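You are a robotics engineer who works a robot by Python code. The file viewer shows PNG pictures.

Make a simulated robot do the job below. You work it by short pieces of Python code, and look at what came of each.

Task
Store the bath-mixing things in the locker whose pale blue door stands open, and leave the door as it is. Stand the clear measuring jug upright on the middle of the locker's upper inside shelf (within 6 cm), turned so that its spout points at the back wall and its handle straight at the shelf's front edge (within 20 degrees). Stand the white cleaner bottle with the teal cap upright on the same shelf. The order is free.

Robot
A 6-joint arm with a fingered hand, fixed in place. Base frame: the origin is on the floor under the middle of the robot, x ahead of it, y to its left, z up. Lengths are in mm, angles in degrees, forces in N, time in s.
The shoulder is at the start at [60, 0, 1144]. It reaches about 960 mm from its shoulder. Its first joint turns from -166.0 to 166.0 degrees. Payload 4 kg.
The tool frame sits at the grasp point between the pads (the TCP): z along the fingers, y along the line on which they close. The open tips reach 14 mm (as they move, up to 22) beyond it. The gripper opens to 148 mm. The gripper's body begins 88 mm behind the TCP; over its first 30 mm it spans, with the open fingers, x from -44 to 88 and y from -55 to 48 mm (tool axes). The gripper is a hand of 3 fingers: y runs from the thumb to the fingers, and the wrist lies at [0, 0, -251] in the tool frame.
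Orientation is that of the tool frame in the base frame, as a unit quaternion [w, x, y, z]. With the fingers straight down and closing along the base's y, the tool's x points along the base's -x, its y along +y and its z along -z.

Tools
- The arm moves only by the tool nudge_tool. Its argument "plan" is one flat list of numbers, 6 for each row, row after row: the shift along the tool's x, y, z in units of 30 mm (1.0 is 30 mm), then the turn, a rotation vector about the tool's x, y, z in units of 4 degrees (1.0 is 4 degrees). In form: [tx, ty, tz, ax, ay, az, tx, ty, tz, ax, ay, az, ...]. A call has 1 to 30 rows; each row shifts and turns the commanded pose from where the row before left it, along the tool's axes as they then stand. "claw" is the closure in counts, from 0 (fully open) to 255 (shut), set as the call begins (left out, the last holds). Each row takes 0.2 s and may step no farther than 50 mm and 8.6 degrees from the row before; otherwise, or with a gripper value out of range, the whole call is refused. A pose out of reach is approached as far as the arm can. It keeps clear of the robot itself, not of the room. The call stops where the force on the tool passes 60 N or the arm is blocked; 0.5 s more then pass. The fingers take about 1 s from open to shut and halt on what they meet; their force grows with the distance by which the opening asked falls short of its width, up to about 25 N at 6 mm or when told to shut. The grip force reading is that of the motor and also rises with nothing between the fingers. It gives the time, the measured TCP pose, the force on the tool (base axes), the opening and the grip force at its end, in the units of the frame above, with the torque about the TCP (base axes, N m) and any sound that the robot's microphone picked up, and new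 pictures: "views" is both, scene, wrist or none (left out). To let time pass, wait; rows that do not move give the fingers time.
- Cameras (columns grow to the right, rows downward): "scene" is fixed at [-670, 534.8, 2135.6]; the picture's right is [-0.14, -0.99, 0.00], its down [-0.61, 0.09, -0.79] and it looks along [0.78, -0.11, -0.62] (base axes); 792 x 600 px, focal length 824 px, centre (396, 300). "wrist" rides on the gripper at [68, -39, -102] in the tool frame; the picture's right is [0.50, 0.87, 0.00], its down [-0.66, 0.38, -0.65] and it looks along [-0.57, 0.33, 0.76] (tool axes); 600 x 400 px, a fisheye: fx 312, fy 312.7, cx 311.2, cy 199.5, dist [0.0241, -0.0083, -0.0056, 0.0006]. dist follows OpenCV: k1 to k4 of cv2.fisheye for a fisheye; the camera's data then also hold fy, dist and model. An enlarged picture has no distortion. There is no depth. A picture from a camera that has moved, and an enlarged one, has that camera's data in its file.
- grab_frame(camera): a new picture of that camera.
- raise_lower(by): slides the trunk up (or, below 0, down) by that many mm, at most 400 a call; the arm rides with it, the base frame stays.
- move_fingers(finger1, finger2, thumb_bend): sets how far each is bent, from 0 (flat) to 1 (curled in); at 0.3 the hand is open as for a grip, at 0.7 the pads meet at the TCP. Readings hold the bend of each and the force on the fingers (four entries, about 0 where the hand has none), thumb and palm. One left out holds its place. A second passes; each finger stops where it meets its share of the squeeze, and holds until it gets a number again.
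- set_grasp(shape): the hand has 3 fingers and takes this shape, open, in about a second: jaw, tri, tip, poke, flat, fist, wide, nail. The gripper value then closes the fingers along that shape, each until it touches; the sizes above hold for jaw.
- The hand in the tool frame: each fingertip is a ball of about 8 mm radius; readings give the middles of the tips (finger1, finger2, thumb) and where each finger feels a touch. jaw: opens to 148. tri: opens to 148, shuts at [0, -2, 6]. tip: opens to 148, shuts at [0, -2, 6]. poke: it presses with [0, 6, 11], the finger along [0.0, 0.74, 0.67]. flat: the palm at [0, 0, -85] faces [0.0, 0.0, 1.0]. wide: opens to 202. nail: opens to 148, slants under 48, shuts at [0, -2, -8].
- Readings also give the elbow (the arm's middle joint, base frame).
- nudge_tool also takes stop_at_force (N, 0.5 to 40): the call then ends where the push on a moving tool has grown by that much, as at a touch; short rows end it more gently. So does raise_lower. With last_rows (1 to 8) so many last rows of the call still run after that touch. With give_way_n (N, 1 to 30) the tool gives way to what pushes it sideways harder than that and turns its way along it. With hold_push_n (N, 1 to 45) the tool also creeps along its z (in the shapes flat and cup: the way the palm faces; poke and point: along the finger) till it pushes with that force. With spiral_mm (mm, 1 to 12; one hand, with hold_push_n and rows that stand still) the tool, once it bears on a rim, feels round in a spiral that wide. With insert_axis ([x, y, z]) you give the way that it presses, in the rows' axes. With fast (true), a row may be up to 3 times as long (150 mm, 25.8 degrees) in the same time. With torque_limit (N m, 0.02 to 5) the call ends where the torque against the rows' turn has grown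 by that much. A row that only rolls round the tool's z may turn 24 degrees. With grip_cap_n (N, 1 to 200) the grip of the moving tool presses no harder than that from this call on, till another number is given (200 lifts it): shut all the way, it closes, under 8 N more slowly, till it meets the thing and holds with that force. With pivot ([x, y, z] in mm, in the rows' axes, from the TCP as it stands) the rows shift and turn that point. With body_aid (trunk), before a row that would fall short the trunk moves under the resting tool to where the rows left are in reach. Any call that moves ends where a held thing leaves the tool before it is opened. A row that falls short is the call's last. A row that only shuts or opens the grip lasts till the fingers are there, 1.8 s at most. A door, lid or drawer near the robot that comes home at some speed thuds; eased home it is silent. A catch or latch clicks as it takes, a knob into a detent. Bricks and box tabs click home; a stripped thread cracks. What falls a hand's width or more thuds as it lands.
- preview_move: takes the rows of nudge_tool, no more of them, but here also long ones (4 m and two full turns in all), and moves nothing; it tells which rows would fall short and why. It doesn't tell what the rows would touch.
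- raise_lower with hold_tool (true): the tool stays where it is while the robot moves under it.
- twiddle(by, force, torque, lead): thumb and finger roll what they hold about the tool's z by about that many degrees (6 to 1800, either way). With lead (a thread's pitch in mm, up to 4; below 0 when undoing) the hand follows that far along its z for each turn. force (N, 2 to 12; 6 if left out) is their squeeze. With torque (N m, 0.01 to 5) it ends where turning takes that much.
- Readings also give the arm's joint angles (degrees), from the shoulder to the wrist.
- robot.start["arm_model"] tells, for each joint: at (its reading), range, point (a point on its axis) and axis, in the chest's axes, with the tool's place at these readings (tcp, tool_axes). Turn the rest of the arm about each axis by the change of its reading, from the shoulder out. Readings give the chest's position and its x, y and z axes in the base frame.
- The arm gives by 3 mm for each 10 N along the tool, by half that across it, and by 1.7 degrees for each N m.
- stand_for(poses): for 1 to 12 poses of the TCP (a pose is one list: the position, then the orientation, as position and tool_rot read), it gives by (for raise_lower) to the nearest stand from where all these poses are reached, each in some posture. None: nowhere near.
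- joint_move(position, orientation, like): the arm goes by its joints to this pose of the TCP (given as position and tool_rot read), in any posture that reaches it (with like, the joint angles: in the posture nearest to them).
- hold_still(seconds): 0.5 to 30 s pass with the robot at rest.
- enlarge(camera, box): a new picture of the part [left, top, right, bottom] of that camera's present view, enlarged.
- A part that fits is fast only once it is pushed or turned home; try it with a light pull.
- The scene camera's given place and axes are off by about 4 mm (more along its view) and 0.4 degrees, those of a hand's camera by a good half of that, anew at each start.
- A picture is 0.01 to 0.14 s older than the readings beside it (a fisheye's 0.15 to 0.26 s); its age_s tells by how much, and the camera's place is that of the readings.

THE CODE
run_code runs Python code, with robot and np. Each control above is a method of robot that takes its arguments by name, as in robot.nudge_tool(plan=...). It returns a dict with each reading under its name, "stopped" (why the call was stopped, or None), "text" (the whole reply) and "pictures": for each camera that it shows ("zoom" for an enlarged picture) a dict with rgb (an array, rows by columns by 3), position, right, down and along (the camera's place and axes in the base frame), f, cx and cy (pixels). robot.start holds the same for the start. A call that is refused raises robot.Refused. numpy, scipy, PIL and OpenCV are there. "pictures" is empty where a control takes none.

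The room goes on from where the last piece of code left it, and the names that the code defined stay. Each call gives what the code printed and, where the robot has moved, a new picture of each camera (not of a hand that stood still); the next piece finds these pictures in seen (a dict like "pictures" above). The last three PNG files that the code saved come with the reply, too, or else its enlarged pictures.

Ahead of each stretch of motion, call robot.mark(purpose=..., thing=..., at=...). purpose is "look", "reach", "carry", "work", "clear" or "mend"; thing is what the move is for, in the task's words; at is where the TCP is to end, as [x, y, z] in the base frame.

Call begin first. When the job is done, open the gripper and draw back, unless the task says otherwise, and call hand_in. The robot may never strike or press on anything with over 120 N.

Request:
begin()

```text
The code runs in /workdir/runs/start0.
t: 0.0
position: [338.1, 35.7, 1465.2]
tool_rot: [0.0, 0.0, 1.0, 0.002]
force: [0.1, 0.4, 0.1]
wrist_torque: [0.06, 0.0, 0.0]
finger_gap: 148.0
grasp_force: 0.0
shape: jaw
bend: [0.3, 0.3, 0.3]
finger forces: [0.0, 0.0, 0.1, 0.0, 0.0, 0.0]
fingertips: [[70.8, 41.1, 6.3], [-71.1, 41.6, 5.6], [0.0, -81.8, 6.4]]
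joint angles: [-7.3, -2.4, 0.0, 64.7, -72.1, 161.8, -154.8]
elbow: [82.5, 4.0, 1538.1]
trunk travel left (down, up): [-575.0, 15.0]
chest position: [-0.4, 0.3, 1142.9]
chest axes: [[1.0, 0.0, 0.0001], [0.0, 1.0, -0.0005], [-0.0001, 0.0005, 1.0]]
at 0 s; pictures: scene, wrist
```

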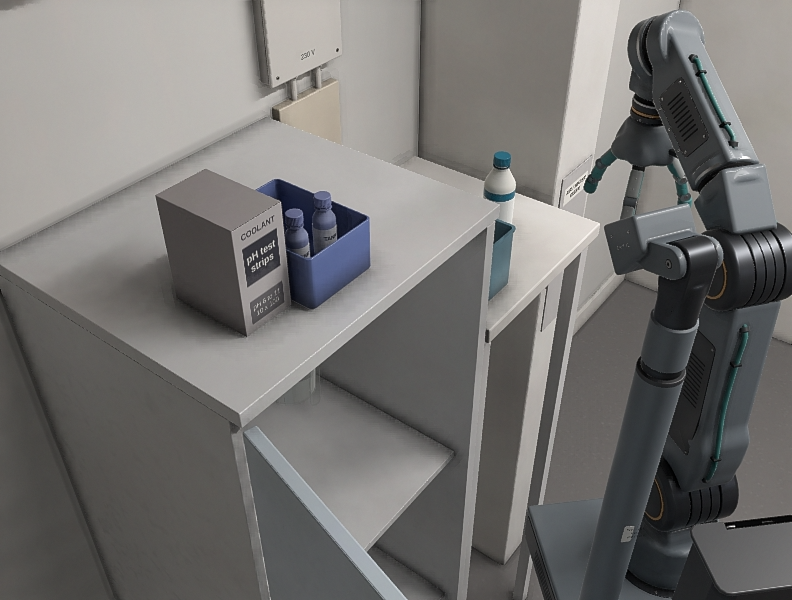

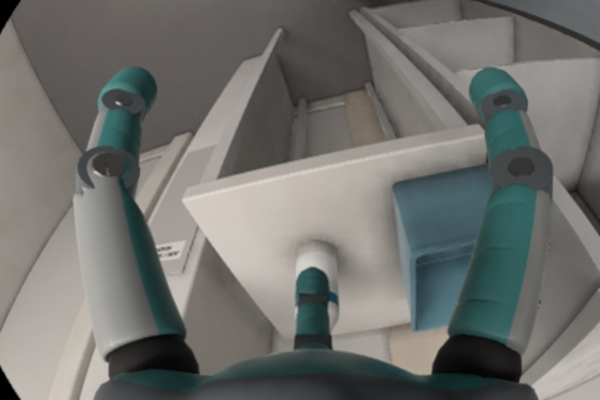

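```python
import json
for k,v in robot.start.items():
    if k!='pictures': print(k, v)
for c,p in robot.start['pictures'].items():
    print(c,{k:v for k,v in p.items() if k!='rgb'})
r=robot.enlarge(camera='scene',box=[230,330,490,600])
r=robot.enlarge(camera='scene',box=[420,120,640,340])
```

```text
stopped None
text t: 0.0
position: [338.1, 35.7, 1465.2]
tool_rot: [0.0, 0.0, 1.0, 0.002]
force: [0.1, 0.4, 0.1]
wrist_torque: [0.06, 0.0, 0.0]
finger_gap: 148.0
grasp_force: 0.0
shape: jaw
bend: [0.3, 0.3, 0.3]
finger forces: [0.0, 0.0, 0.1, 0.0, 0.0, 0.0]
fingertips: [[70.8, 41.1, 6.3], [-71.1, 41.6, 5.6], [0.0, -81.8, 6.4]]
joint angles: [-7.3, -2.4, 0.0, 64.7, -72.1, 161.8, -154.8]
elbow: [82.5, 4.0, 1538.1]
trunk travel left (down, up): [-575.0, 15.0]
chest position: [-0.4, 0.3, 1142.9]
chest axes: [[1.0, 0.0, 0.0001], [0.0, 1.0, -0.0005], [-0.0001, 0.0005, 1.0]]
t 0.0
position [338.1, 35.7, 1465.2]
tool_rot [0.0, 0.0, 1.0, 0.002]
force [0.1, 0.4, 0.1]
wrist_torque [0.06, 0.0, 0.0]
finger_gap 148.0
grasp_force 0.0
shape jaw
bend [0.3, 0.3, 0.3]
finger forces [0.0, 0.0, 0.1, 0.0, 0.0, 0.0]
fingertips [[70.8, 41.1, 6.3], [-71.1, 41.6, 5.6], [0.0, -81.8, 6.4]]
joint angles [-7.3, -2.4, 0.0, 64.7, -72.1, 161.8, -154.8]
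elbow [82.5, 4.0, 1538.1]
trunk travel left (down, up) [-575.0, 15.0]
chest position [-0.4, 0.3, 1142.9]
chest axes [[1.0, 0.0, 0.0001], [0.0, 1.0, -0.0005], [-0.0001, 0.0005, 1.0]]
arm_model {'at': [-7.32, -2.38, 0.0, 64.72, -72.14, 161.77, -154.83], 'range': [[-164.0, 164.0], [-84.0, 118.0], [0.0, 0.0], [2.0, 147.0], [-164.0, 164.0], [-164.0, 164.0], [-172.0, 172.0]], 'point': [[60.1, -0.5, -165.5], [60.2, -0.5, 0.5], [55.3, -1.2, 118.0], [81.4, 2.0, 393.9], [151.7, 11.0, 473.5], [338.1, 34.9, 571.9], [338.2, 35.1, 501.9]], 'axis': [[-0.0001, 0.0005, -1.0], [-0.1275, 0.9918, 0.0005], [0.0, 0.0, 0.0], [-0.1275, 0.9918, 0.0005], [0.8786, 0.1127, 0.464], [0.7849, 0.3688, -0.4979], [0.002, 0.0019, -1.0]], 'slides': [False, False, False, False, False, False, False], 'tcp': [338.6, 35.4, 321.2], 'tool_axes': [[-1.0, 0.0006, -0.002], [0.0006, 1.0, 0.0019], [0.002, 0.0019, -1.0]]}
scene {'position': array([-670. ,  534.8, 2135.6]), 'right': array([-0.139 , -0.9903,  0.    ]), 'down': array([-0.611 ,  0.0858, -0.787 ]), 'along': array([ 0.7793, -0.1094, -0.617 ]), 'f': 824.2, 'cx': 396.0, 'cy': 300.0, 'age_s': 0.038}
wrist {'position': array([ 270.4,   -2.1, 1566.7]), 'right': array([-0.4997,  0.8662,  0.0015]), 'down': array([0.654 , 0.3762, 0.6564]), 'along': array([ 0.568 ,  0.329 , -0.7544]), 'f': 312.0, 'cx': 311.2, 'cy': 199.5, 'fy': 312.7, 'dist': array([ 0.0241, -0.0083, -0.0056,  0.0006]), 'model': 'fisheye', 'age_s': 0.238}
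at 0 s; pictures: 002_zoom.png, 003_zoom.png
```

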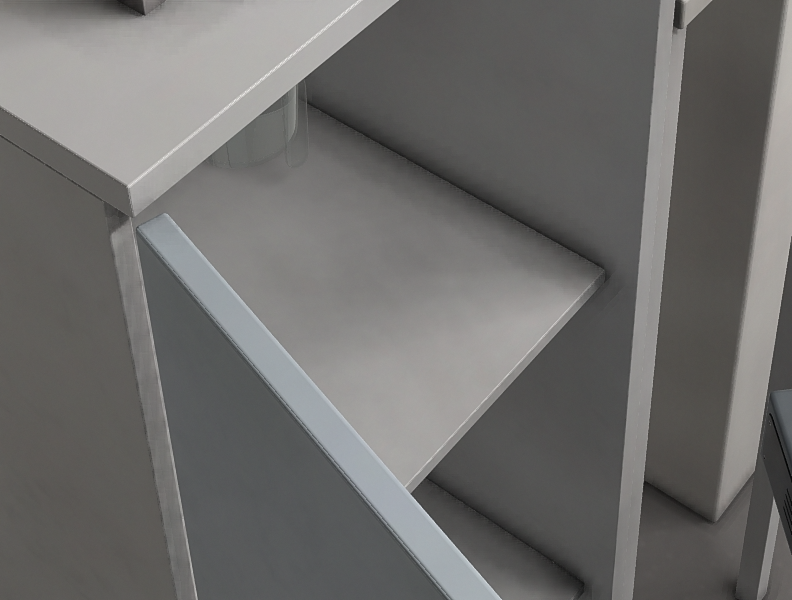

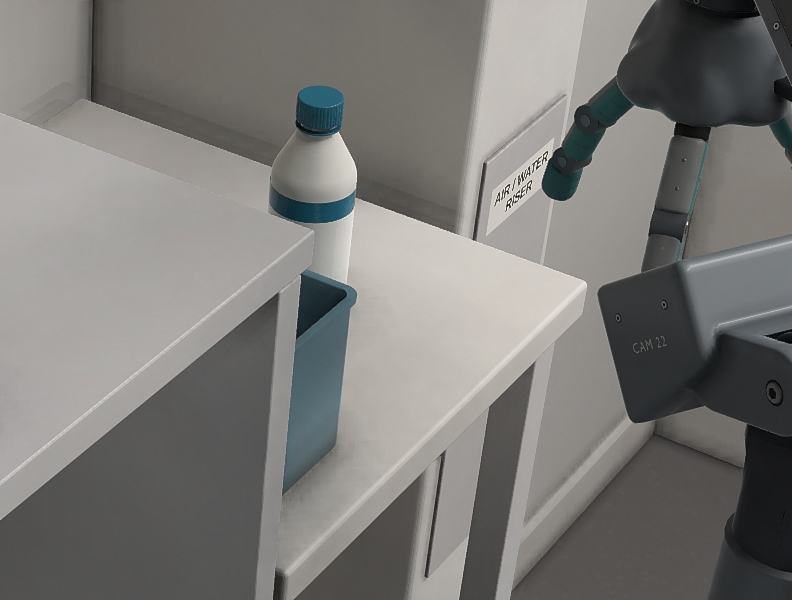

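```python
r=robot.enlarge(camera='scene',box=[255,345,355,425])
r=robot.enlarge(camera='wrist',box=[350,0,600,200])
r=robot.enlarge(camera='wrist',box=[170,100,520,400])
```

```text
at 0 s; pictures: 004_zoom.png, 005_zoom.png, 006_zoom.png
```

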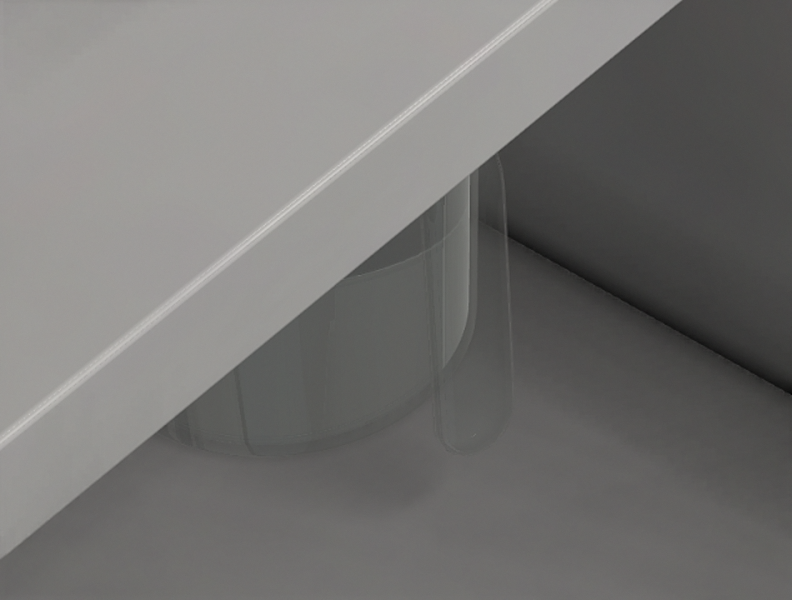

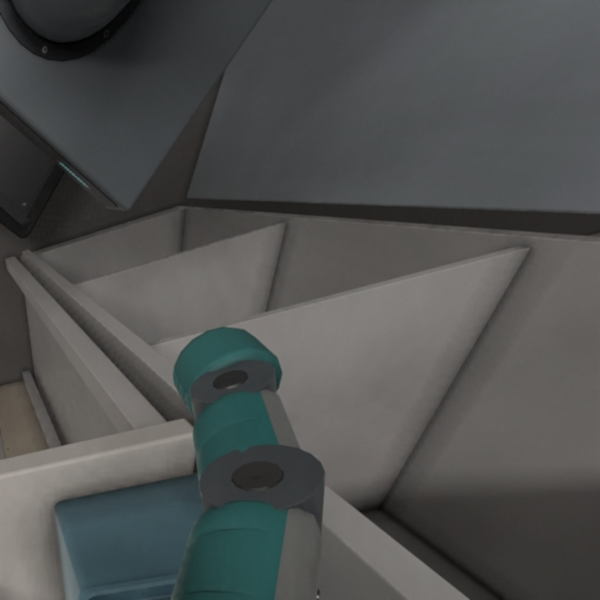

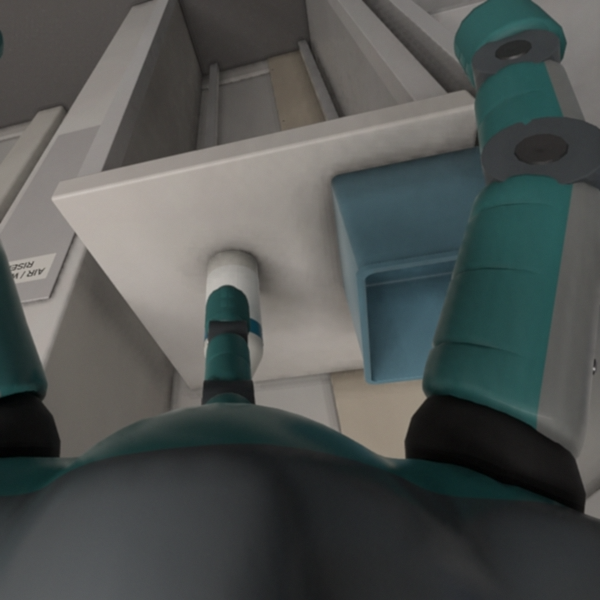

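```python
import cv2
from PIL import Image
from scipy.spatial.transform import Rotation as Rot
from scipy.optimize import least_squares
def ray(p,u,v):
    if p.get('model')=='fisheye':
        K=np.array([[p['f'],0,p['cx']],[0,p['fy'],p['cy']],[0,0,1.]])
        x=(u-p['cx'])/p['f']; y=(v-p['cy'])/p['fy']
        td=np.hypot(x,y); k=p['dist']; th=td
        for _ in range(30):
            f=th*(1+k[0]*th**2+k[1]*th**4+k[2]*th**6+k[3]*th**8)-td
            df=1+3*k[0]*th**2+5*k[1]*th**4+7*k[2]*th**6+9*k[3]*th**8
            th-=f/df
        s=np.sin(th)/max(td,1e-9)
        d=np.array(p['right'])*x*s+np.array(p['down'])*y*s+np.array(p['along'])*np.cos(th)
    else:
        d=np.array(p['right'])*(u-p['cx'])/p['f']+np.array(p['down'])*(v-p['cy'])/p.get('fy',p['f'])+np.array(p['along'])
    return np.array(p['position'],float), d/np.linalg.norm(d)
def proj(p,X):
    d=np.array(X,float)-p['position']
    x,y,z=d@p['right'],d@p['down'],d@p['along']
    if p.get('model')=='fisheye':
        r=np.hypot(x,y); th=np.arctan2(r,z); k=p['dist']
        td=th*(1+k[0]*th**2+k[1]*th**4+k[2]*th**6+k[3]*th**8)
        return np.array([p['cx']+p['f']*td*x/max(r,1e-9),p['cy']+p['fy']*td*y/max(r,1e-9)])
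    return np.array([p['cx']+p['f']*x/z,p['cy']+p.get('fy',p['f'])*y/z])
def onz(p,u,v,z):
    o,d=ray(p,u,v); return o+d*(z-o[2])/d[2]
def tri(*obs):
    A=np.zeros((3,3));b=np.zeros(3);rs=[]
    for p,u,v in obs:
        o,d=ray(p,u,v);M=np.eye(3)-np.outer(d,d);A+=M;b+=M@o;rs.append((o,M))
    X=np.linalg.solve(A,b)
    return X.round(1),[round(float(np.linalg.norm(M@(X-o))),1) for o,M in rs]
S0=robot.start['pictures']['scene'];W0=robot.start['pictures']['wrist']
def zoom(cam,box):
    return robot.enlarge(camera=cam,box=box)['pictures']['zoom']
Za=zoom('wrist',[400,0,600,160])
Zb=zoom('wrist',[160,120,360,320])
Zc=zoom('wrist',[420,130,600,400])
print({k:v for k,v in Za.items() if k!='rgb'})
print('table corner',tri((S0,598.5,223),(W0,184,190)))
```

```text
{'position': array([ 270.4,   -2.1, 1566.7]), 'right': array([-0.4997,  0.8662,  0.0015]), 'down': array([0.654 , 0.3762, 0.6564]), 'along': array([ 0.568 ,  0.329 , -0.7544]), 'f': 432.2, 'cx': -127.1, 'cy': 578.5, 'age_s': 0.238}
table corner (array([ 536.3,  -15.8, 1308.2]), [10.1, 10.1])
at 0 s; pictures: 007_zoom.png, 008_zoom.png, 009_zoom.png
```

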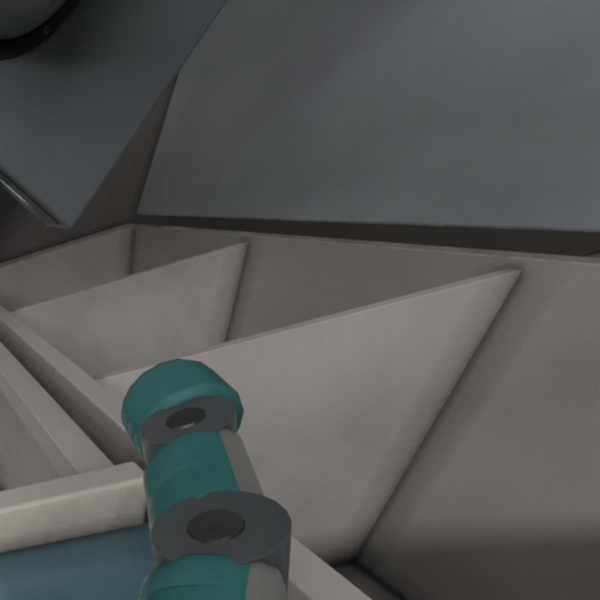

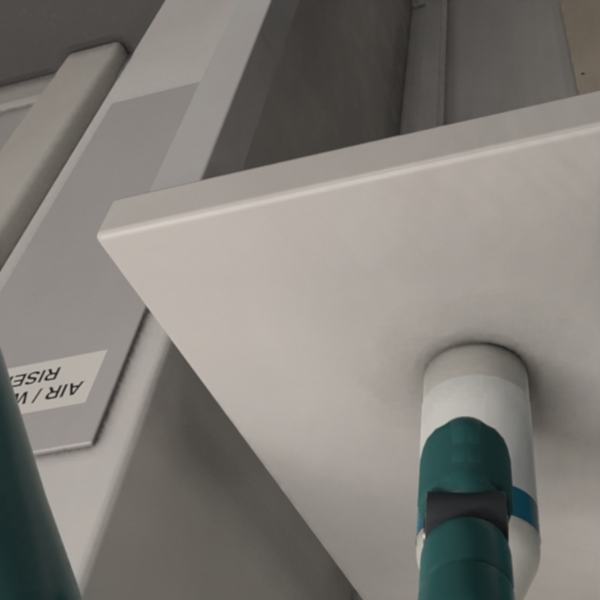

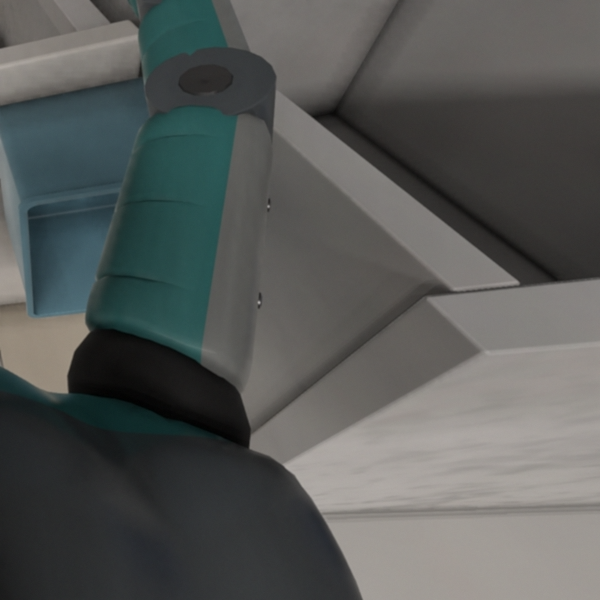

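```python
Sa=zoom('scene',[460,140,620,260])
Sb=zoom('scene',[340,420,500,560])
Sc=zoom('scene',[190,360,350,480])
```

```text
at 0 s; pictures: 010_zoom.png, 011_zoom.png, 012_zoom.png
```

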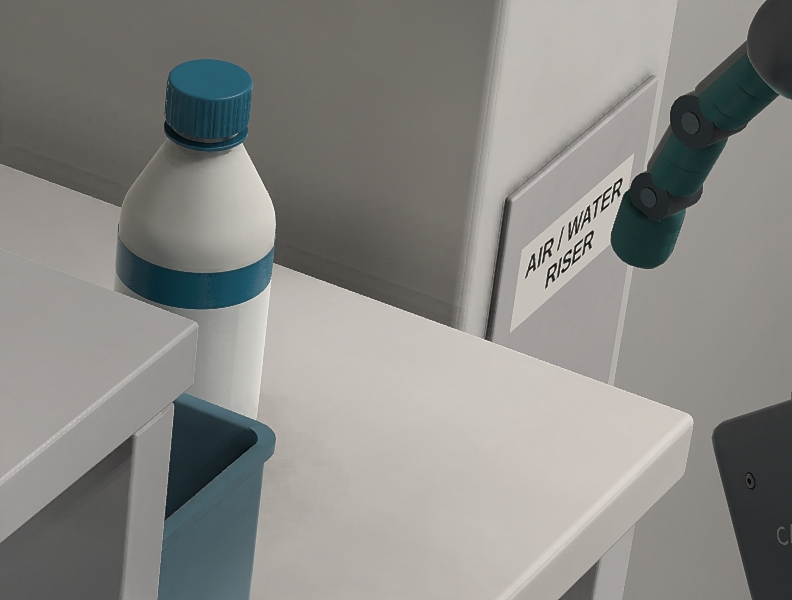

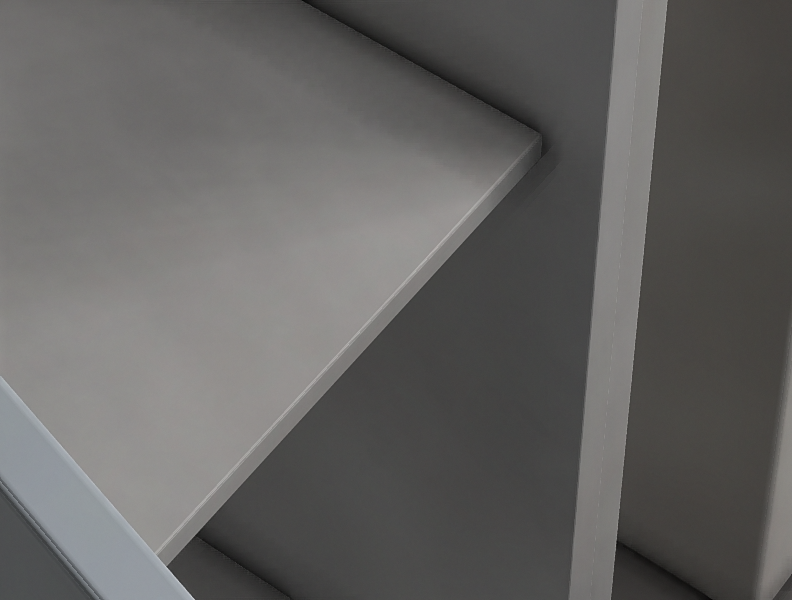

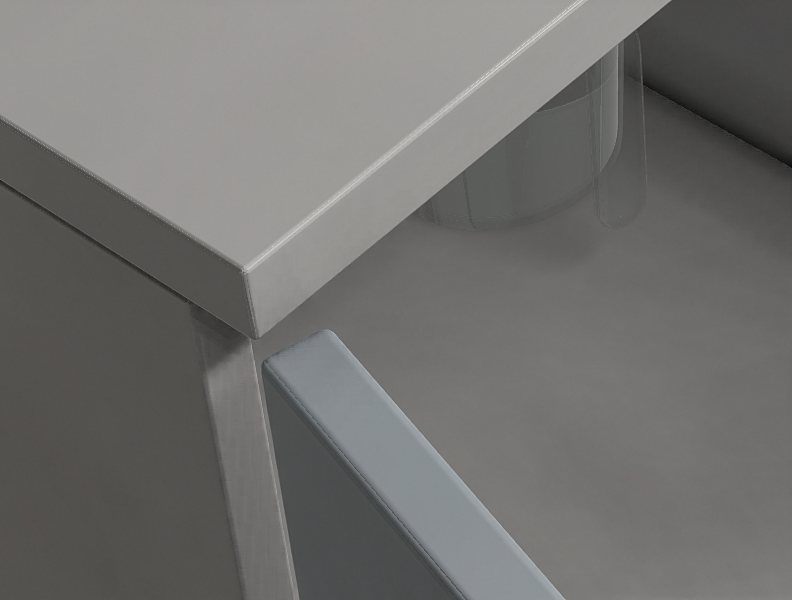

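```python
print('table corner',tri((Sa,693,417),(Zb,97,237)))
print('locker top corner',tri((Sa,198,323),(Zc,484,351)))
print('locker top corner under',tri((Sa,193,384),(Zc,424,296)))
for z in (1480,1490,1500,1510):
    print(z,[onz(S0,u,v,z).round() for u,v in [(241,416),(272,119),(0,251)]],onz(Sa,198,323,z).round(),onz(Sc,245,269,z).round())
for z in (1000,1050,1100,1120,1150,1200):
    print(z,'shelf R',onz(Sb,540,133,z).round(),onz(Sb,157,552,z).round(),onz(Sb,303,0,z).round(),'L',onz(Za,520,270,z).round(),onz(Za,357,562,z).round(),onz(Za,190,356,z).round())
```

```text
table corner (array([ 546.8,  -17.5, 1306.6]), [2.9, 2.9])
locker top corner (array([ 298.9,  249. , 1517.3]), [5.2, 5.2])
locker top corner under (array([ 299.2,  248.7, 1497.3]), [4.6, 4.6])
1480 [array([ -22.,  615., 1480.]), array([ 709.,  565., 1480.]), array([ 345.,  950., 1480.])] [ 368.  230. 1480.] [ -18.  617. 1480.]
1490 [array([ -32.,  614., 1490.]), array([ 688.,  565., 1490.]), array([ 329.,  944., 1490.])] [ 352.  235. 1490.] [ -28.  615. 1490.]
1500 [array([ -42.,  612., 1500.]), array([ 667.,  564., 1500.]), array([ 314.,  938., 1500.])] [ 336.  240. 1500.] [ -38.  614. 1500.]
1510 [array([ -52.,  611., 1510.]), array([ 646.,  564., 1510.]), array([ 298.,  931., 1510.])] [ 320.  244. 1510.] [ -48.  613. 1510.]
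1000 shelf R [ 311.  292. 1000.] [ 128.  475. 1000.] [ 401.  380. 1000.] L [ -30.  628. 1000.] [ 258.  934. 1000.] [ 200.  398. 1000.]
1050 shelf R [ 268.  302. 1050.] [  93.  477. 1050.] [ 354.  387. 1050.] L [  -3.  572. 1050.] [ 259.  851. 1050.] [ 206.  363. 1050.]
1100 shelf R [ 225.  313. 1100.] [  57.  480. 1100.] [ 307.  394. 1100.] L [  23.  517. 1100.] [ 260.  769. 1100.] [ 213.  328. 1100.]
1120 shelf R [ 207.  317. 1120.] [  43.  481. 1120.] [ 288.  396. 1120.] L [  34.  495. 1120.] [ 261.  736. 1120.] [ 215.  313. 1120.]
1150 shelf R [ 181.  324. 1150.] [  22.  482. 1150.] [ 260.  401. 1150.] L [  50.  461. 1150.] [ 261.  686. 1150.] [ 219.  292. 1150.]
1200 shelf R [ 138.  335. 1200.] [ -13.  485. 1200.] [ 212.  407. 1200.] L [  76.  406. 1200.] [ 263.  604. 1200.] [ 225.  257. 1200.]
at 0 s; pictures: none, as the robot has not moved
```

```python
zt=1517
FR=onz(Sa,198,323,zt);FL=onz(Sc,245,269,zt);BR=onz(S0,272,119,zt);BL=onz(S0,0,251,zt)
print(FR,FL,BR,BL)
ea=(FL-FR)/np.linalg.norm(FL-FR); eb=np.array([ea[1],-ea[0],0])
print(ea,eb,np.degrees(np.arctan2(eb[1],eb[0])))
def L(X): return np.array([(X-FR)@ea,(X-FR)@eb,X[2]]).round(1)
print([L(x) for x in (FR,FL,BR,BL)])
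for z in (990,1000,1010,1020,1030):
    print(z,'R',L(onz(Sb,540,133,z)),L(onz(Sb,157,552,z)),L(onz(Sb,303,0,z)),'L',L(onz(Za,520,270,z)),L(onz(Za,357,562,z)))
    print('  jug',[L(onz(Sc,u,v,z)) for u,v in [(420,216),(450,227),(490,231),(540,222),(590,192),(617,150),(620,228)]])
for z in (1306,):
    print('bottle base near edge',onz(Zb,476,343,z),onz(Zb,424,378,z),onz(Zb,528,378,z))
    print('table',[onz(S0,u,v,z).round() for u,v in [(598.5,223),(417,156),(487,332)]])
# door
for u,v in [(262,362),(330,329),(567,600),(470,600)]:
    print('door',L(onz(Sc,u,v,1490)),onz(Sc,u,v,1490).round())
print(onz(S0,410,600,1490),onz(S0,385,600,1490))
```

```text
[ 309.0781686   247.49277433 1517.        ] [ -54.99543211  611.93353107 1517.        ] [ 631.33920133  563.69500485 1517.        ] [ 287.29134622  926.76489047 1517.        ]
[-0.70675032  0.70746306  0.        ] [0.70746306 0.70675032 0.        ] 44.971124124387906
[array([   0.,    0., 1517.]), array([ 515.1,   -0. , 1517. ]), array([  -4.1,  451.5, 1517. ]), array([ 496. ,  464.7, 1517. ])]
990 R [ 22.3  37.3 990. ] [283.5  36.7 990. ] [ 21.2 164.4 990. ] L [520.5  33.2 990. ] [533.5 460.8 990. ]
  jug [array([129.7, 383. , 990. ]), array([127. , 369.4, 990. ]), array([119.1, 355.4, 990. ]), array([103.7, 343.1, 990. ]), array([ 79.5, 338.6, 990. ]), array([ 55.4, 345.7, 990. ]), array([ 87.3, 315.9, 990. ])]
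1000 R [  29.9   32.7 1000. ] [ 288.9   32.1 1000. ] [  28.8  158.7 1000. ] L [ 508.8   29.1 1000. ] [ 521.6  449.3 1000. ]
  jug [array([ 136.3,  375.4, 1000. ]), array([ 133.7,  361.9, 1000. ]), array([ 125.9,  348.1, 1000. ]), array([ 110.6,  335.9, 1000. ]), array([  86.7,  331.3, 1000. ]), array([  62.7,  338.4, 1000. ]), array([  94.4,  308.9, 1000. ])]
1010 R [  37.6   28.1 1010. ] [ 294.2   27.5 1010. ] [  36.5  153.  1010. ] L [ 497.2   25.  1010. ] [ 509.8  437.8 1010. ]
  jug [array([ 143. ,  367.7, 1010. ]), array([ 140.4,  354.4, 1010. ]), array([ 132.7,  340.7, 1010. ]), array([ 117.5,  328.6, 1010. ]), array([  93.8,  324.1, 1010. ]), array([  70. ,  331.2, 1010. ]), array([ 101.4,  301.9, 1010. ])]
1020 R [  45.2   23.5 1020. ] [ 299.6   22.9 1020. ] [  44.1  147.3 1020. ] L [ 485.6   20.9 1020. ] [ 498.   426.2 1020. ]
  jug [array([ 149.7,  360.1, 1020. ]), array([ 147.1,  346.9, 1020. ]), array([ 139.5,  333.3, 1020. ]), array([ 124.5,  321.3, 1020. ]), array([ 100.9,  316.9, 1020. ]), array([  77.4,  323.9, 1020. ]), array([ 108.5,  294.9, 1020. ])]
1030 R [  52.8   18.9 1030. ] [ 304.9   18.3 1030. ] [  51.7  141.6 1030. ] L [ 474.    16.8 1030. ] [ 486.1  414.7 1030. ]
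  jug [array([ 156.4,  352.5, 1030. ]), array([ 153.8,  339.4, 1030. ]), array([ 146.2,  325.9, 1030. ]), array([ 131.4,  314.1, 1030. ]), array([ 108. ,  309.6, 1030. ]), array([  84.7,  316.6, 1030. ]), array([ 115.5,  287.8, 1030. ])]
bottle base near edge [ 521.83117478  151.51727377 1306.        ] [ 556.47489784  142.5414974  1306.        ] [ 531.17784817  186.57960853 1306.        ]
table [array([ 555.,  -16., 1306.]), array([ 857.,  276., 1306.]), array([ 278.,  259., 1306.])]
door [ 5.157e+02 -1.200e+00  1.490e+03] [ -56.  611. 1490.]
door [ 500.1   -6.  1490. ] [ -49.  597. 1490.]
door [ 524.4  -96.1 1490. ] [-130.  551. 1490.]
door [ 536.1  -80.6 1490. ] [-127.  570. 1490.]
[-273.73218812  466.92063229 1490.        ] [-270.71934176  488.38553694 1490.        ]
at 0 s; pictures: none, as the robot has not moved
```

```python
def az_line(p,u,v):
    o,d=ray(p,u,v); h=d[:2]/np.linalg.norm(d[:2]); return o[:2],h
def isect(l1,l2):
    t=np.linalg.solve(np.array([l1[1],-l2[1]]).T,l2[0]-l1[0]); return l1[0]+t[0]*l1[1]
def mid(l1,l2):
    h=l1[1]+l2[1]; return l1[0],h/np.linalg.norm(h), np.arccos(l1[1]@l2[1])/2
s=mid(az_line(Sa,116,262),az_line(Sa,273,262)); w=mid(az_line(Zb,417,520),az_line(Zb,538,520))
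w2=mid(az_line(Zb,423,385),az_line(Zb,529,385))
for ww in (w,w2):
    B=isect(s,ww); print(B,'r',np.linalg.norm(B-s[0])*np.sin(s[2]),np.linalg.norm(B-ww[0])*np.sin(ww[2]))
def z_at(p,u,v,xy,off=0):
    o,d=ray(p,u,v); dist=np.linalg.norm(xy-o[:2])-off; return o[2]+d[2]*dist/np.linalg.norm(d[:2])
print('cap top',z_at(Sa,210,79,B),'cap bottom front',z_at(Sa,207,139,B,15),'band top',z_at(Sa,195,273,B,27),'band bottom',z_at(Sa,192,309,B,27),'shoulder',z_at(Sa,275,222,B))
print('base',z_at(Zb,476,343,B,26))
Sd=zoom('scene',[560,60,760,240])
Zd=zoom('wrist',[370,140,520,350])
Se=zoom('scene',[440,180,600,350])
```

```text
[563.96793696 176.13347801] r 27.910425751353017 27.14356382746967
[563.34981097 176.31314321] r 27.896444707824923 27.405193716694978
cap top 1455.5644819467257 cap bottom front 1440.2792412524373 band top 1393.5862731888778 band bottom 1378.8552540757955 shoulder 1401.0224583482386
base 1286.2184305896178
at 0 s; pictures: 013_zoom.png, 014_zoom.png, 015_zoom.png
```

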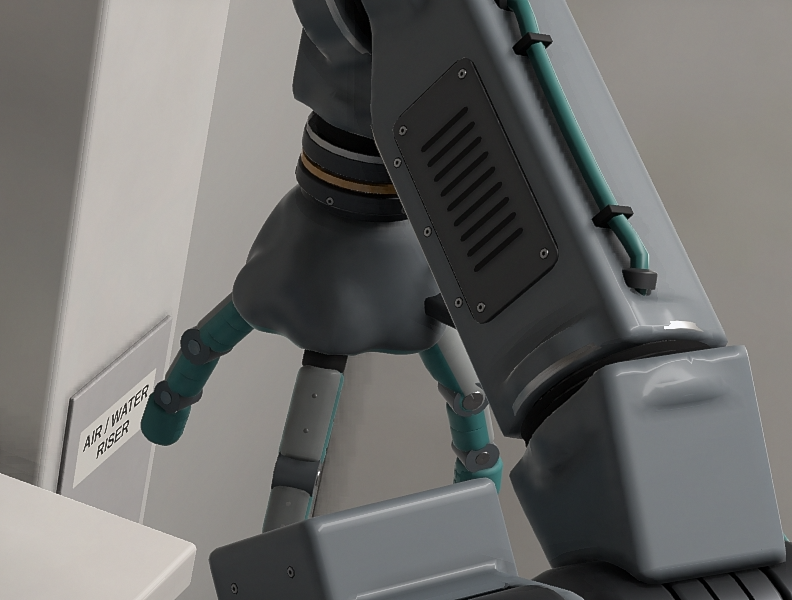

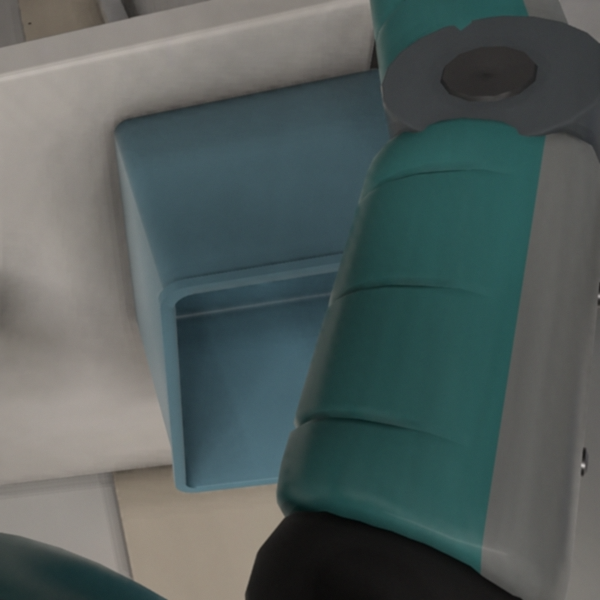

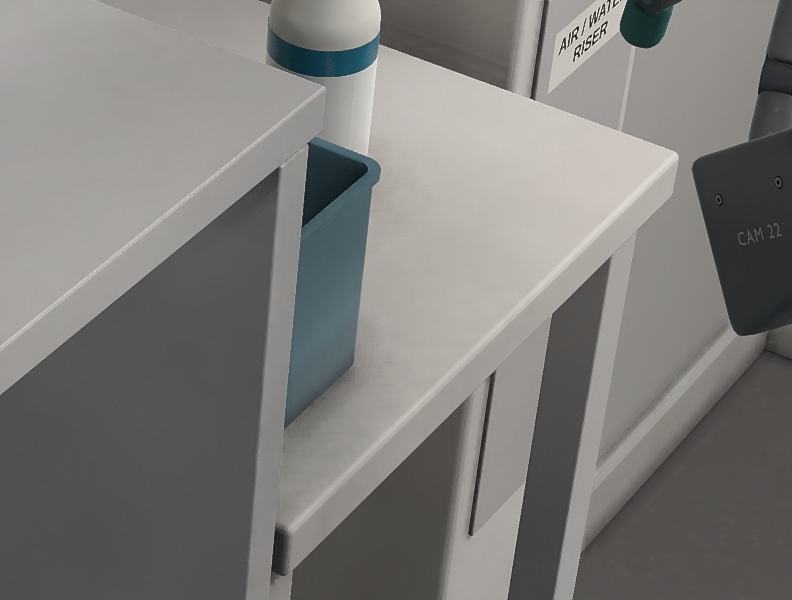

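```python
def q2R(q): return Rot.from_quat([q[1],q[2],q[3],q[0]]).as_matrix()
def R2q(R):
    q=Rot.from_matrix(R).as_quat(); return [float(q[3]),float(q[0]),float(q[1]),float(q[2])]
st=robot.start
R0=q2R(st['tool_rot']);P0=np.array(st['position'])
tips=[P0+R0@np.array(t) for t in st['fingertips']]
for t in tips: print(t.round(1),proj(Sd,t).round(),proj(W0,t).round())
def adj(p,x):
    q=dict(p);Rr=Rot.from_rotvec(np.radians(x[:3])).as_matrix()
    for k in('right','down','along'): q[k]=Rr@p[k]
    q['position']=p['position']+x[3:6]; return q
print('bin top corner',tri((Se,380,165),(Zd,163,288)),'bin bottom',tri((Se,354,366),(Zd,116,126)))
print('bin far top',onz(Zd,176,490,1400), L(onz(Zd,176,490,1400)),L(onz(Zd,163,288,1400)))
def res(x):
    cs,cw=x[:6],x[6:12]; r=list(cs[:3]/0.3)+list(cs[3:]/4)+list(cw[:3]/0.2)+list(cw[3:]/2)
    ox,oy,th,zt,Wd,Dp,zs,ai,bs,ztab=x[12:22]
    eb=np.array([np.cos(th),np.sin(th),0]);ea=np.array([-eb[1],eb[0],0])
    G=lambda a,b,z: np.array([ox,oy,z])+a*ea+b*eb
    def ob(p,X,u,v,sc,sig):
        r.extend((proj(adj(p,cs if sc else cw),X)-[u,v])/sig)
    ob(Sa,G(0,0,zt),198,323,1,2.5);ob(Zc,G(0,0,zt),484,351,0,3);ob(Sc,G(Wd,0,zt),245,269,1,2.5)
    ob(S0,G(0,Dp,zt),272,119,1,1.5)
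    tk=x[22]
    ob(Sa,G(0,0,zt-tk),193,384,1,3);ob(Zc,G(0,0,zt-tk),424,296,0,4);ob(Sc,G(Wd,0,zt-tk),257,340,1,3)
    ob(Sb,G(ai,bs,zs),540,133,1,2.5);ob(Za,G(Wd-ai,bs,zs),520,270,0,3)
    ob(Sb,G(x[23],bs,zs),157,552,1,2.5);ob(Sb,G(ai,x[24],zs),303,0,1,3);ob(Za,G(Wd-ai,x[25],zs),357,562,0,4)
    T=np.array([x[26],x[27],ztab]);ob(Sa,T,693,417,1,3);ob(Zb,T,97,237,0,3)
    Bb=np.array([x[28],x[29],ztab]);ob(Se,Bb,354,366,1,4);ob(Zd,Bb,116,126,0,5)
    ob(Sd,tips[1],163,428,1,4)
    Bx=x[30:32];rb=x[32]
    for p,sc,pts in((Sa,1,[(116,262),(273,262)]),(Zb,0,[(417,520),(538,520),(423,385),(529,385)])):
        for u,v in pts:
            o,h=az_line(adj(p,cs if sc else cw),u,v); d=Bx-o
            r.append((abs(h[0]*d[1]-h[1]*d[0])-rb)/0.6)
    r.append((z_at(adj(Zb,cw),476,343,Bx,rb-1.5)-ztab)/2)
    return np.array(r)
x0=np.r_[np.zeros(12),305,248,np.radians(45),1517,515,450,1005,30,28,1303,22,290,155,440,550,-17,430,200,555,172,27.5]
sol=least_squares(res,x0);x=sol.x
np.set_printoptions(suppress=True,precision=2,linewidth=160)
print(x,np.degrees(x[14]));print(sol.fun.round(1))
```

```text
[ 267.3   76.8 1459.1] [257. 618.] [488.  90.]
[ 409.2   77.3 1459.8] [153. 450.] [310. 283.]
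[ 338.1  -46.1 1458.5] [460. 512.] [130.  90.]
bin top corner (array([ 414.2,  184.9, 1399.6]), [5.9, 5.9]) bin bottom (array([ 412.9,  189.5, 1291.1]), [1.2, 1.2])
bin far top [ 529.1863177   298.79812245 1400.        ] [-119.3  192.  1400. ] [-118.1   19.9 1400. ]
[   0.16    0.24    0.13   -1.34    1.15   -4.22   -0.13    0.1    -0.06    0.25   -1.08    1.46  297.9   254.81    0.78 1512.88  509.59  446.09 1044.28
   65.26   11.25 1278.48   20.87  311.53  131.61  389.62  573.08  -22.6   416.46  194.42  571.45  178.99   28.05] 44.891188186702735
[ 0.5  0.8  0.4 -0.3  0.3 -1.1 -0.7  0.5 -0.3  0.1 -0.5  0.7  0.1  0.1 -0.1  0.9  0.1  0.4 -0.1  0.4 -0.1  0.4 -0.1  0.   0.  -0.3  0.4  0.1  0.4 -0.3 -0.4
 -0.4 -0.1  0.2 -1.2 -0.7  0.  -0.1  0.  -0.  -0.2 -0.6  0.1 -0.8  0.4 -0.2  0.1  0.2 -0.  -0.7 -0.2  0.5  0.2]
at 0 s; pictures: none, as the robot has not moved
```

```python
am=st['arm_model'];AT=np.array(am['at']);PT=np.array(am['point']);AX=np.array(am['axis']);RG=np.array(am['range'])
TCP0=np.array(am['tcp']);RT0=np.array(am['tool_axes']).T
CH0=np.array(st['chest position'])
def fk(q,ch=CH0,full=False):
    R=np.eye(3);t=np.zeros(3);pts=[];Rs=[]
    for i in range(7):
        pts.append(R@PT[i]+t+ch)
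        if i!=2:
            Ri=Rot.from_rotvec(AX[i]/np.linalg.norm(AX[i])*np.radians(q[i]-AT[i])).as_matrix()
            t=t+R@(PT[i]-Ri@PT[i]);R=R@Ri
        Rs.append(R)
    if full: return R@TCP0+t+ch,R@RT0,np.array(pts),Rs
    return R@TCP0+t+ch,R@RT0
IDX=[0,1,3,4,5,6]
def ik(P,R,q0,ch=CH0):
    def f(z):
        q=np.zeros(7);q[IDX]=z;p,r=fk(q,ch)
        return np.r_[p-P,200*Rot.from_matrix(r@R.T).as_rotvec()]
    s=least_squares(f,np.array(q0)[IDX],method='lm');q=np.zeros(7);q[IDX]=s.x
    return q,np.linalg.norm(s.fun)
def toolR(az,tilt,roll):
    # tool z points down, leaned by tilt toward azimuth az; roll 0: tool y (thumb->fingers) points along az
    a=np.radians(az);t=np.radians(tilt)
    h=np.array([np.cos(a),np.sin(a),0]);z=h*np.sin(t)+np.array([0,0,-np.cos(t)]);y=h*np.cos(t)+np.array([0,0,np.sin(t)])
    R=np.c_[np.cross(y,z),y,z]
    return R@Rot.from_rotvec([0,0,np.radians(roll)]).as_matrix()
q0=np.array(st['joint angles'])
print(toolR(0,0,-90).round(2), R0.round(2))
for tilt in (5,10,15,20,25,30):
  for roll in (-90,-60,-30,0):
    q,e=ik(np.array([565,177,1385.]),toolR(19,tilt,roll),q0);print(tilt,roll,q.round(0),round(e,1))
print('plate corner',tri((S0,528,505),(Za,65,226)))
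```

```text
[[-1.  0.  0.]
 [ 0.  1.  0.]
 [ 0.  0. -1.]] [[-1.  0.  0.]
 [ 0.  1.  0.]
 [ 0.  0. -1.]]
5 -90 [ -19.   39.    0.   15.  -90.  180. -180.] 2.0
5 -60 [ -19.   39.    0.   15.  -90.  180. -150.] 2.0
5 -30 [ -19.   39.    0.   15.  -90.  180. -120.] 2.1
5 0 [-19.  39.   0.  15. -90. 180. -90.] 2.1
10 -90 [ -19.   29.    0.   36.  -49.  132. -138.] 0.0
10 -60 [ -19.   29.    0.   36.  -49.  132. -108.] 0.0
10 -30 [-19.  29.   0.  36. -49. 132. -78.] 0.0
10 0 [-19.  29.   0.  36. -49. 132. -48.] 0.0
15 -90 [ -19.   23.    0.   48.  -38.  115. -128.] 0.0
15 -60 [-19.  23.   0.  48. -38. 115. -98.] 0.0
15 -30 [-19.  23.   0.  48. -38. 115. -68.] 0.0
15 0 [-19.  23.   0.  48. -39. 115. -38.] 0.0
20 -90 [ -19.   18.    0.   57.  -32.  102. -121.] 0.0
20 -60 [-19.  18.   0.  57. -32. 102. -91.] 0.0
20 -30 [-19.  18.   0.  57. -32. 102. -61.] 0.0
20 0 [-19.  18.   0.  57. -32. 102. -31.] 0.0
25 -90 [ -19.   14.    0.   65.  -27.   91. -116.] 0.0
25 -60 [-19.  14.   0.  65. -27.  91. -86.] 0.0
25 -30 [-19.  14.   0.  65. -27.  91. -56.] 0.0
25 0 [-19.  14.   0.  65. -27.  91. -26.] 0.0
30 -90 [ -19.   10.    0.   72.  -23.   80. -112.] 0.0
30 -60 [-19.  10.   0.  72. -23.  80. -82.] 0.0
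30 -30 [-19.  10.   0.  72. -23.  80. -52.] 0.0
30 0 [-19.  10.   0.  72. -23.  80. -22.] 0.0
plate corner (array([186.5, 183.7, 983.4]), [1.8, 1.8])
at 0 s; pictures: none, as the robot has not moved
```

```python
from scipy.spatial.transform import Slerp
from scipy.interpolate import CubicSpline, PchipInterpolator
cur=dict(st)
def pose(): return np.array(cur['position'],float),q2R(cur['tool_rot'])
def dense(way,start=None,n=400):
    P,R=start if start is not None else pose()
    Ps=np.array([P]+[np.array(w[0],float) for w in way]);Rs=[R]+[w[1] for w in way]
    d=[max(np.linalg.norm(Ps[i+1]-Ps[i])/45,np.degrees(Rot.from_matrix(Rs[i].T@Rs[i+1]).magnitude())/8,1e-3) for i in range(len(way))]
    s=np.r_[0,np.cumsum(d)];u=np.linspace(0,s[-1],n)
    Pp=PchipInterpolator(s,Ps)(u) if len(way)>1 else Ps[0]+(Ps[1]-Ps[0])*(u/s[-1])[:,None]
    return Pp,Slerp(s,Rot.from_matrix(np.array(Rs)))(np.clip(u,0,s[-1]))
def path(way,v=35,w=7,start=None,ease=True):
    Pp,Rr=dense(way,start)
    c=np.maximum(np.linalg.norm(np.diff(Pp,axis=0),axis=1)/v,np.degrees((Rr[:-1].inv()*Rr[1:]).magnitude())/w)
    c=np.r_[0,np.cumsum(c)]
    n=max(1,int(np.ceil(c[-1]))+(2 if ease else 0))
    sp=np.ones(n)
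    if ease and n>=4: sp[0]=sp[-1]=0.35;sp[1]=sp[-2]=0.7
    t=np.cumsum(sp)/sp.sum()*c[-1]
    k=np.interp(t,c,np.arange(len(c)))
    sl=Slerp(np.arange(len(c)),Rr)
    return [(np.array([np.interp(kk,np.arange(len(c)),Pp[:,j]) for j in range(3)]),sl(min(kk,len(c)-1)).as_matrix()) for kk in k]
def rows(ps,start=None):
    P,R=start if start is not None else pose();out=[]
    for p,r in ps:
        out+=list(R.T@(p-P)/30)+list(np.degrees(Rot.from_matrix(R.T@r).as_rotvec())/4);P,R=p,r
    return [float(round(o,5)) for o in out]
def show(r):
    for k in('stopped','position','tool_rot','force','wrist_torque','finger_gap','grasp_force','finger forces','fingertips','joint angles','elbow','chest position'):
        if k in r: print(k,r[k])
def go(ps,**kw):
    global cur
    r=robot.nudge_tool(plan=rows(ps),**kw);cur=r;show(r)
    if r.get('stopped') or 'sound' in r['text']: print(r['text'])
    print('err',(np.array(r['position'])-ps[-1][0]).round(1),round(np.degrees(Rot.from_matrix(q2R(r['tool_rot']).T@ps[-1][1]).magnitude()),2))
    return r
Rb=toolR(19,18,0);h19=np.array([np.cos(np.radians(19)),np.sin(np.radians(19)),0])
Ppre=np.array([563,176,1458.])-90*h19
ps=path([(Ppre,Rb)])
q=q0
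for p,r in ps:
    q,e=ik(p,r,q);print(p.round(),q.round(),round(e,1))
print(robot.preview_move(plan=rows(ps))['text'])
```

```text
[ 343.   39. 1465.] [  -7.   -2.    0.   64.  -71.  161. -152.] 0.0
[ 351.   46. 1465.] [  -8.   -1.    0.   63.  -67.  158. -144.] 0.0
[ 364.   56. 1464.] [  -9.    0.    0.   62.  -62.  154. -132.] 0.0
[ 377.   66. 1463.] [  -9.    1.    0.   61.  -58.  149. -121.] 0.0
[ 389.   76. 1463.] [ -10.    2.    0.   60.  -54.  145. -110.] 0.0
[ 402.   86. 1462.] [ -11.    3.    0.   59.  -51.  141. -100.] 0.0
[ 414.   96. 1461.] [-12.   4.   0.  59. -48. 137. -90.] 0.0
[ 427.  106. 1461.] [-14.   5.   0.  58. -46. 134. -80.] 0.0
[ 439.  116. 1460.] [-15.   6.   0.  57. -44. 130. -70.] 0.0
[ 452.  126. 1459.] [-16.   7.   0.  56. -43. 127. -60.] 0.0
[ 465.  136. 1459.] [-18.   8.   0.  55. -42. 125. -51.] 0.0
[ 473.  143. 1458.] [-19.   9.   0.  54. -42. 123. -45.] 0.0
[ 478.  147. 1458.] [-19.  10.   0.  54. -42. 122. -42.] 0.0
every row is in reach
fingertips at the last pose, as now bent (base frame): [[494.0, 227.0, 1465.0], [540.0, 93.0, 1465.0], [406.0, 122.0, 1427.0]]
at 0 s; pictures: scene, wrist
```

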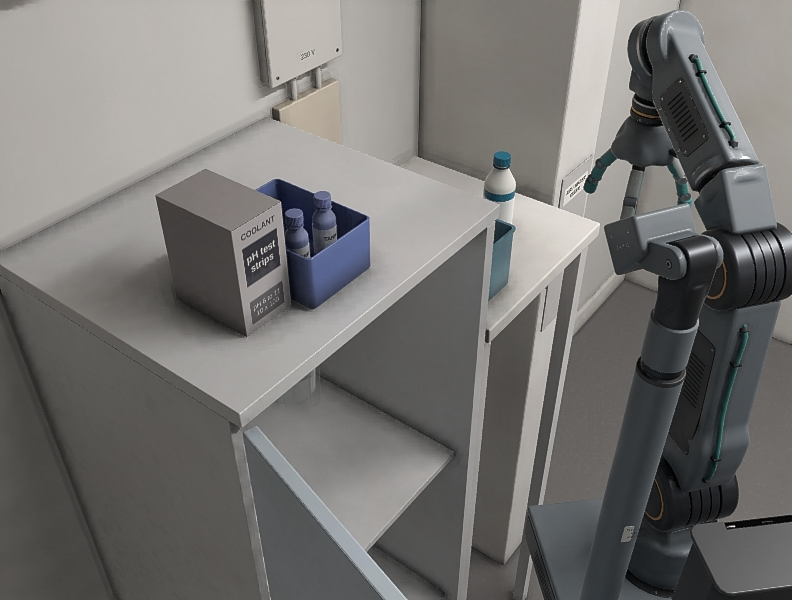

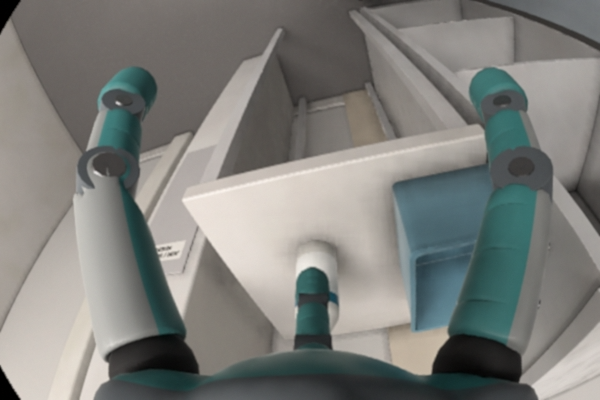

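```python
robot.mark(purpose='reach',thing='white cleaner bottle with the teal cap',at=Ppre.round().tolist())
r=go(ps,claw=40,views='both')
W1=robot.grab_frame(camera='wrist')['pictures']['wrist']
Z1=zoom('wrist',[270,130,510,370])
```

```text
stopped None
position [477.9, 146.8, 1457.7]
tool_rot [0.092, 0.572, 0.805, 0.125]
force [0.6, -0.3, -0.4]
wrist_torque [-0.01, -0.02, -0.03]
finger_gap 123.2
grasp_force 0.1
finger forces [0.1, 0.0, 0.0, 0.0, 0.1, 0.0]
fingertips [[60.7, 34.9, 5.5], [-61.6, 35.1, 6.4], [0.1, -70.6, 6.3]]
joint angles [-19.5, 9.6, 0.0, 53.9, -42.4, 122.1, -41.9]
elbow [160.1, 33.5, 1524.1]
chest position [-0.1, 0.5, 1142.9]
err [-0.   0.1 -0.3] 0.36
at 4 s; pictures: scene, wrist, 020_zoom.png
```

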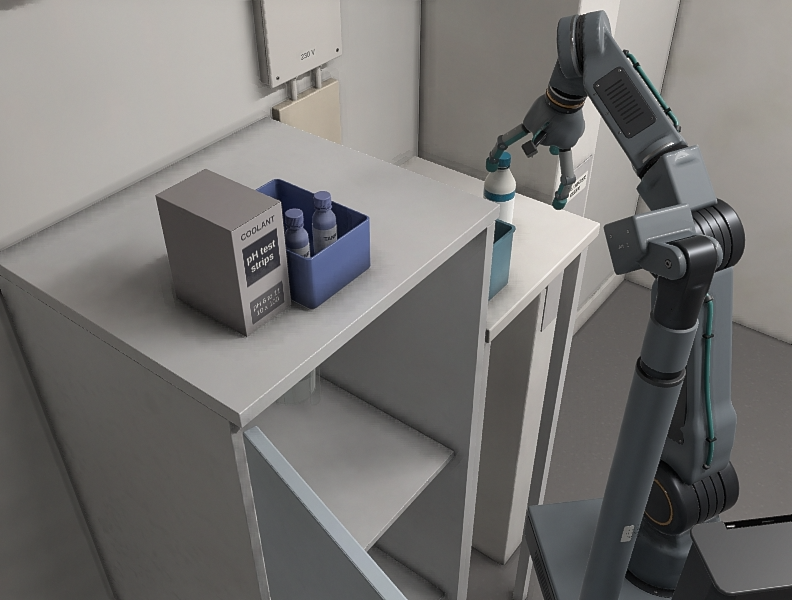

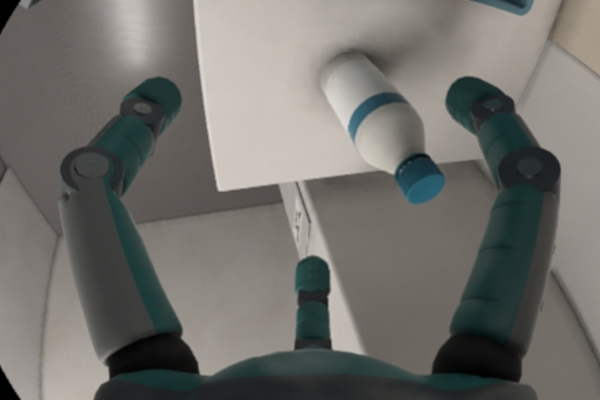

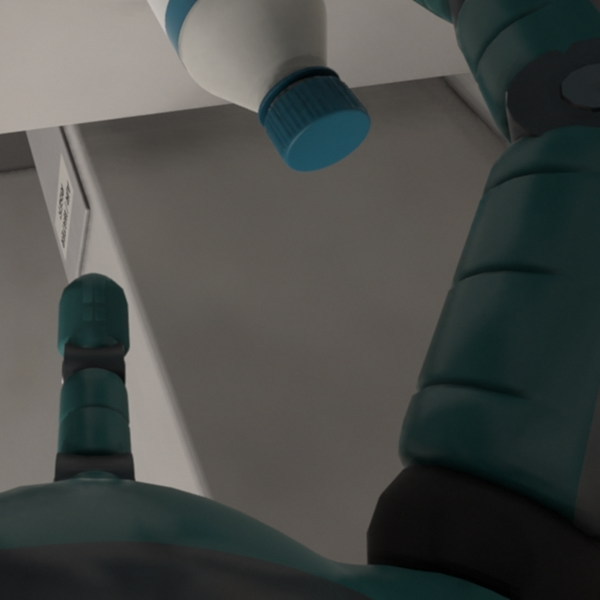

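```python
Z2=zoom('wrist',[290,30,470,210])
Sf=zoom('scene',[460,90,620,220])
print('cap',tri((Z1,328,139),(Sa,210,79)))
print('table corner',tri((W1,218,191),(Zb,97,237)),tri((W1,218,191),(Sa,693,417)))
P,R=pose()
for t in cur['fingertips']: print(proj(Sf,P+R@np.array(t)).round(),proj(W1,P+R@np.array(t)).round())
```

```text
cap (array([ 534.7,  183.4, 1465.6]), [5.1, 5.1])
table corner (array([ 577. ,  -21.1, 1275.5]), [1.1, 1.1]) (array([ 576.2,  -23.9, 1284.4]), [7.1, 7.1])
[166. 387.] [460. 103.]
[447. 312.] [307. 271.]
[461. 558.] [152. 103.]
at 4 s; pictures: 022_zoom.png, 023_zoom.png
```

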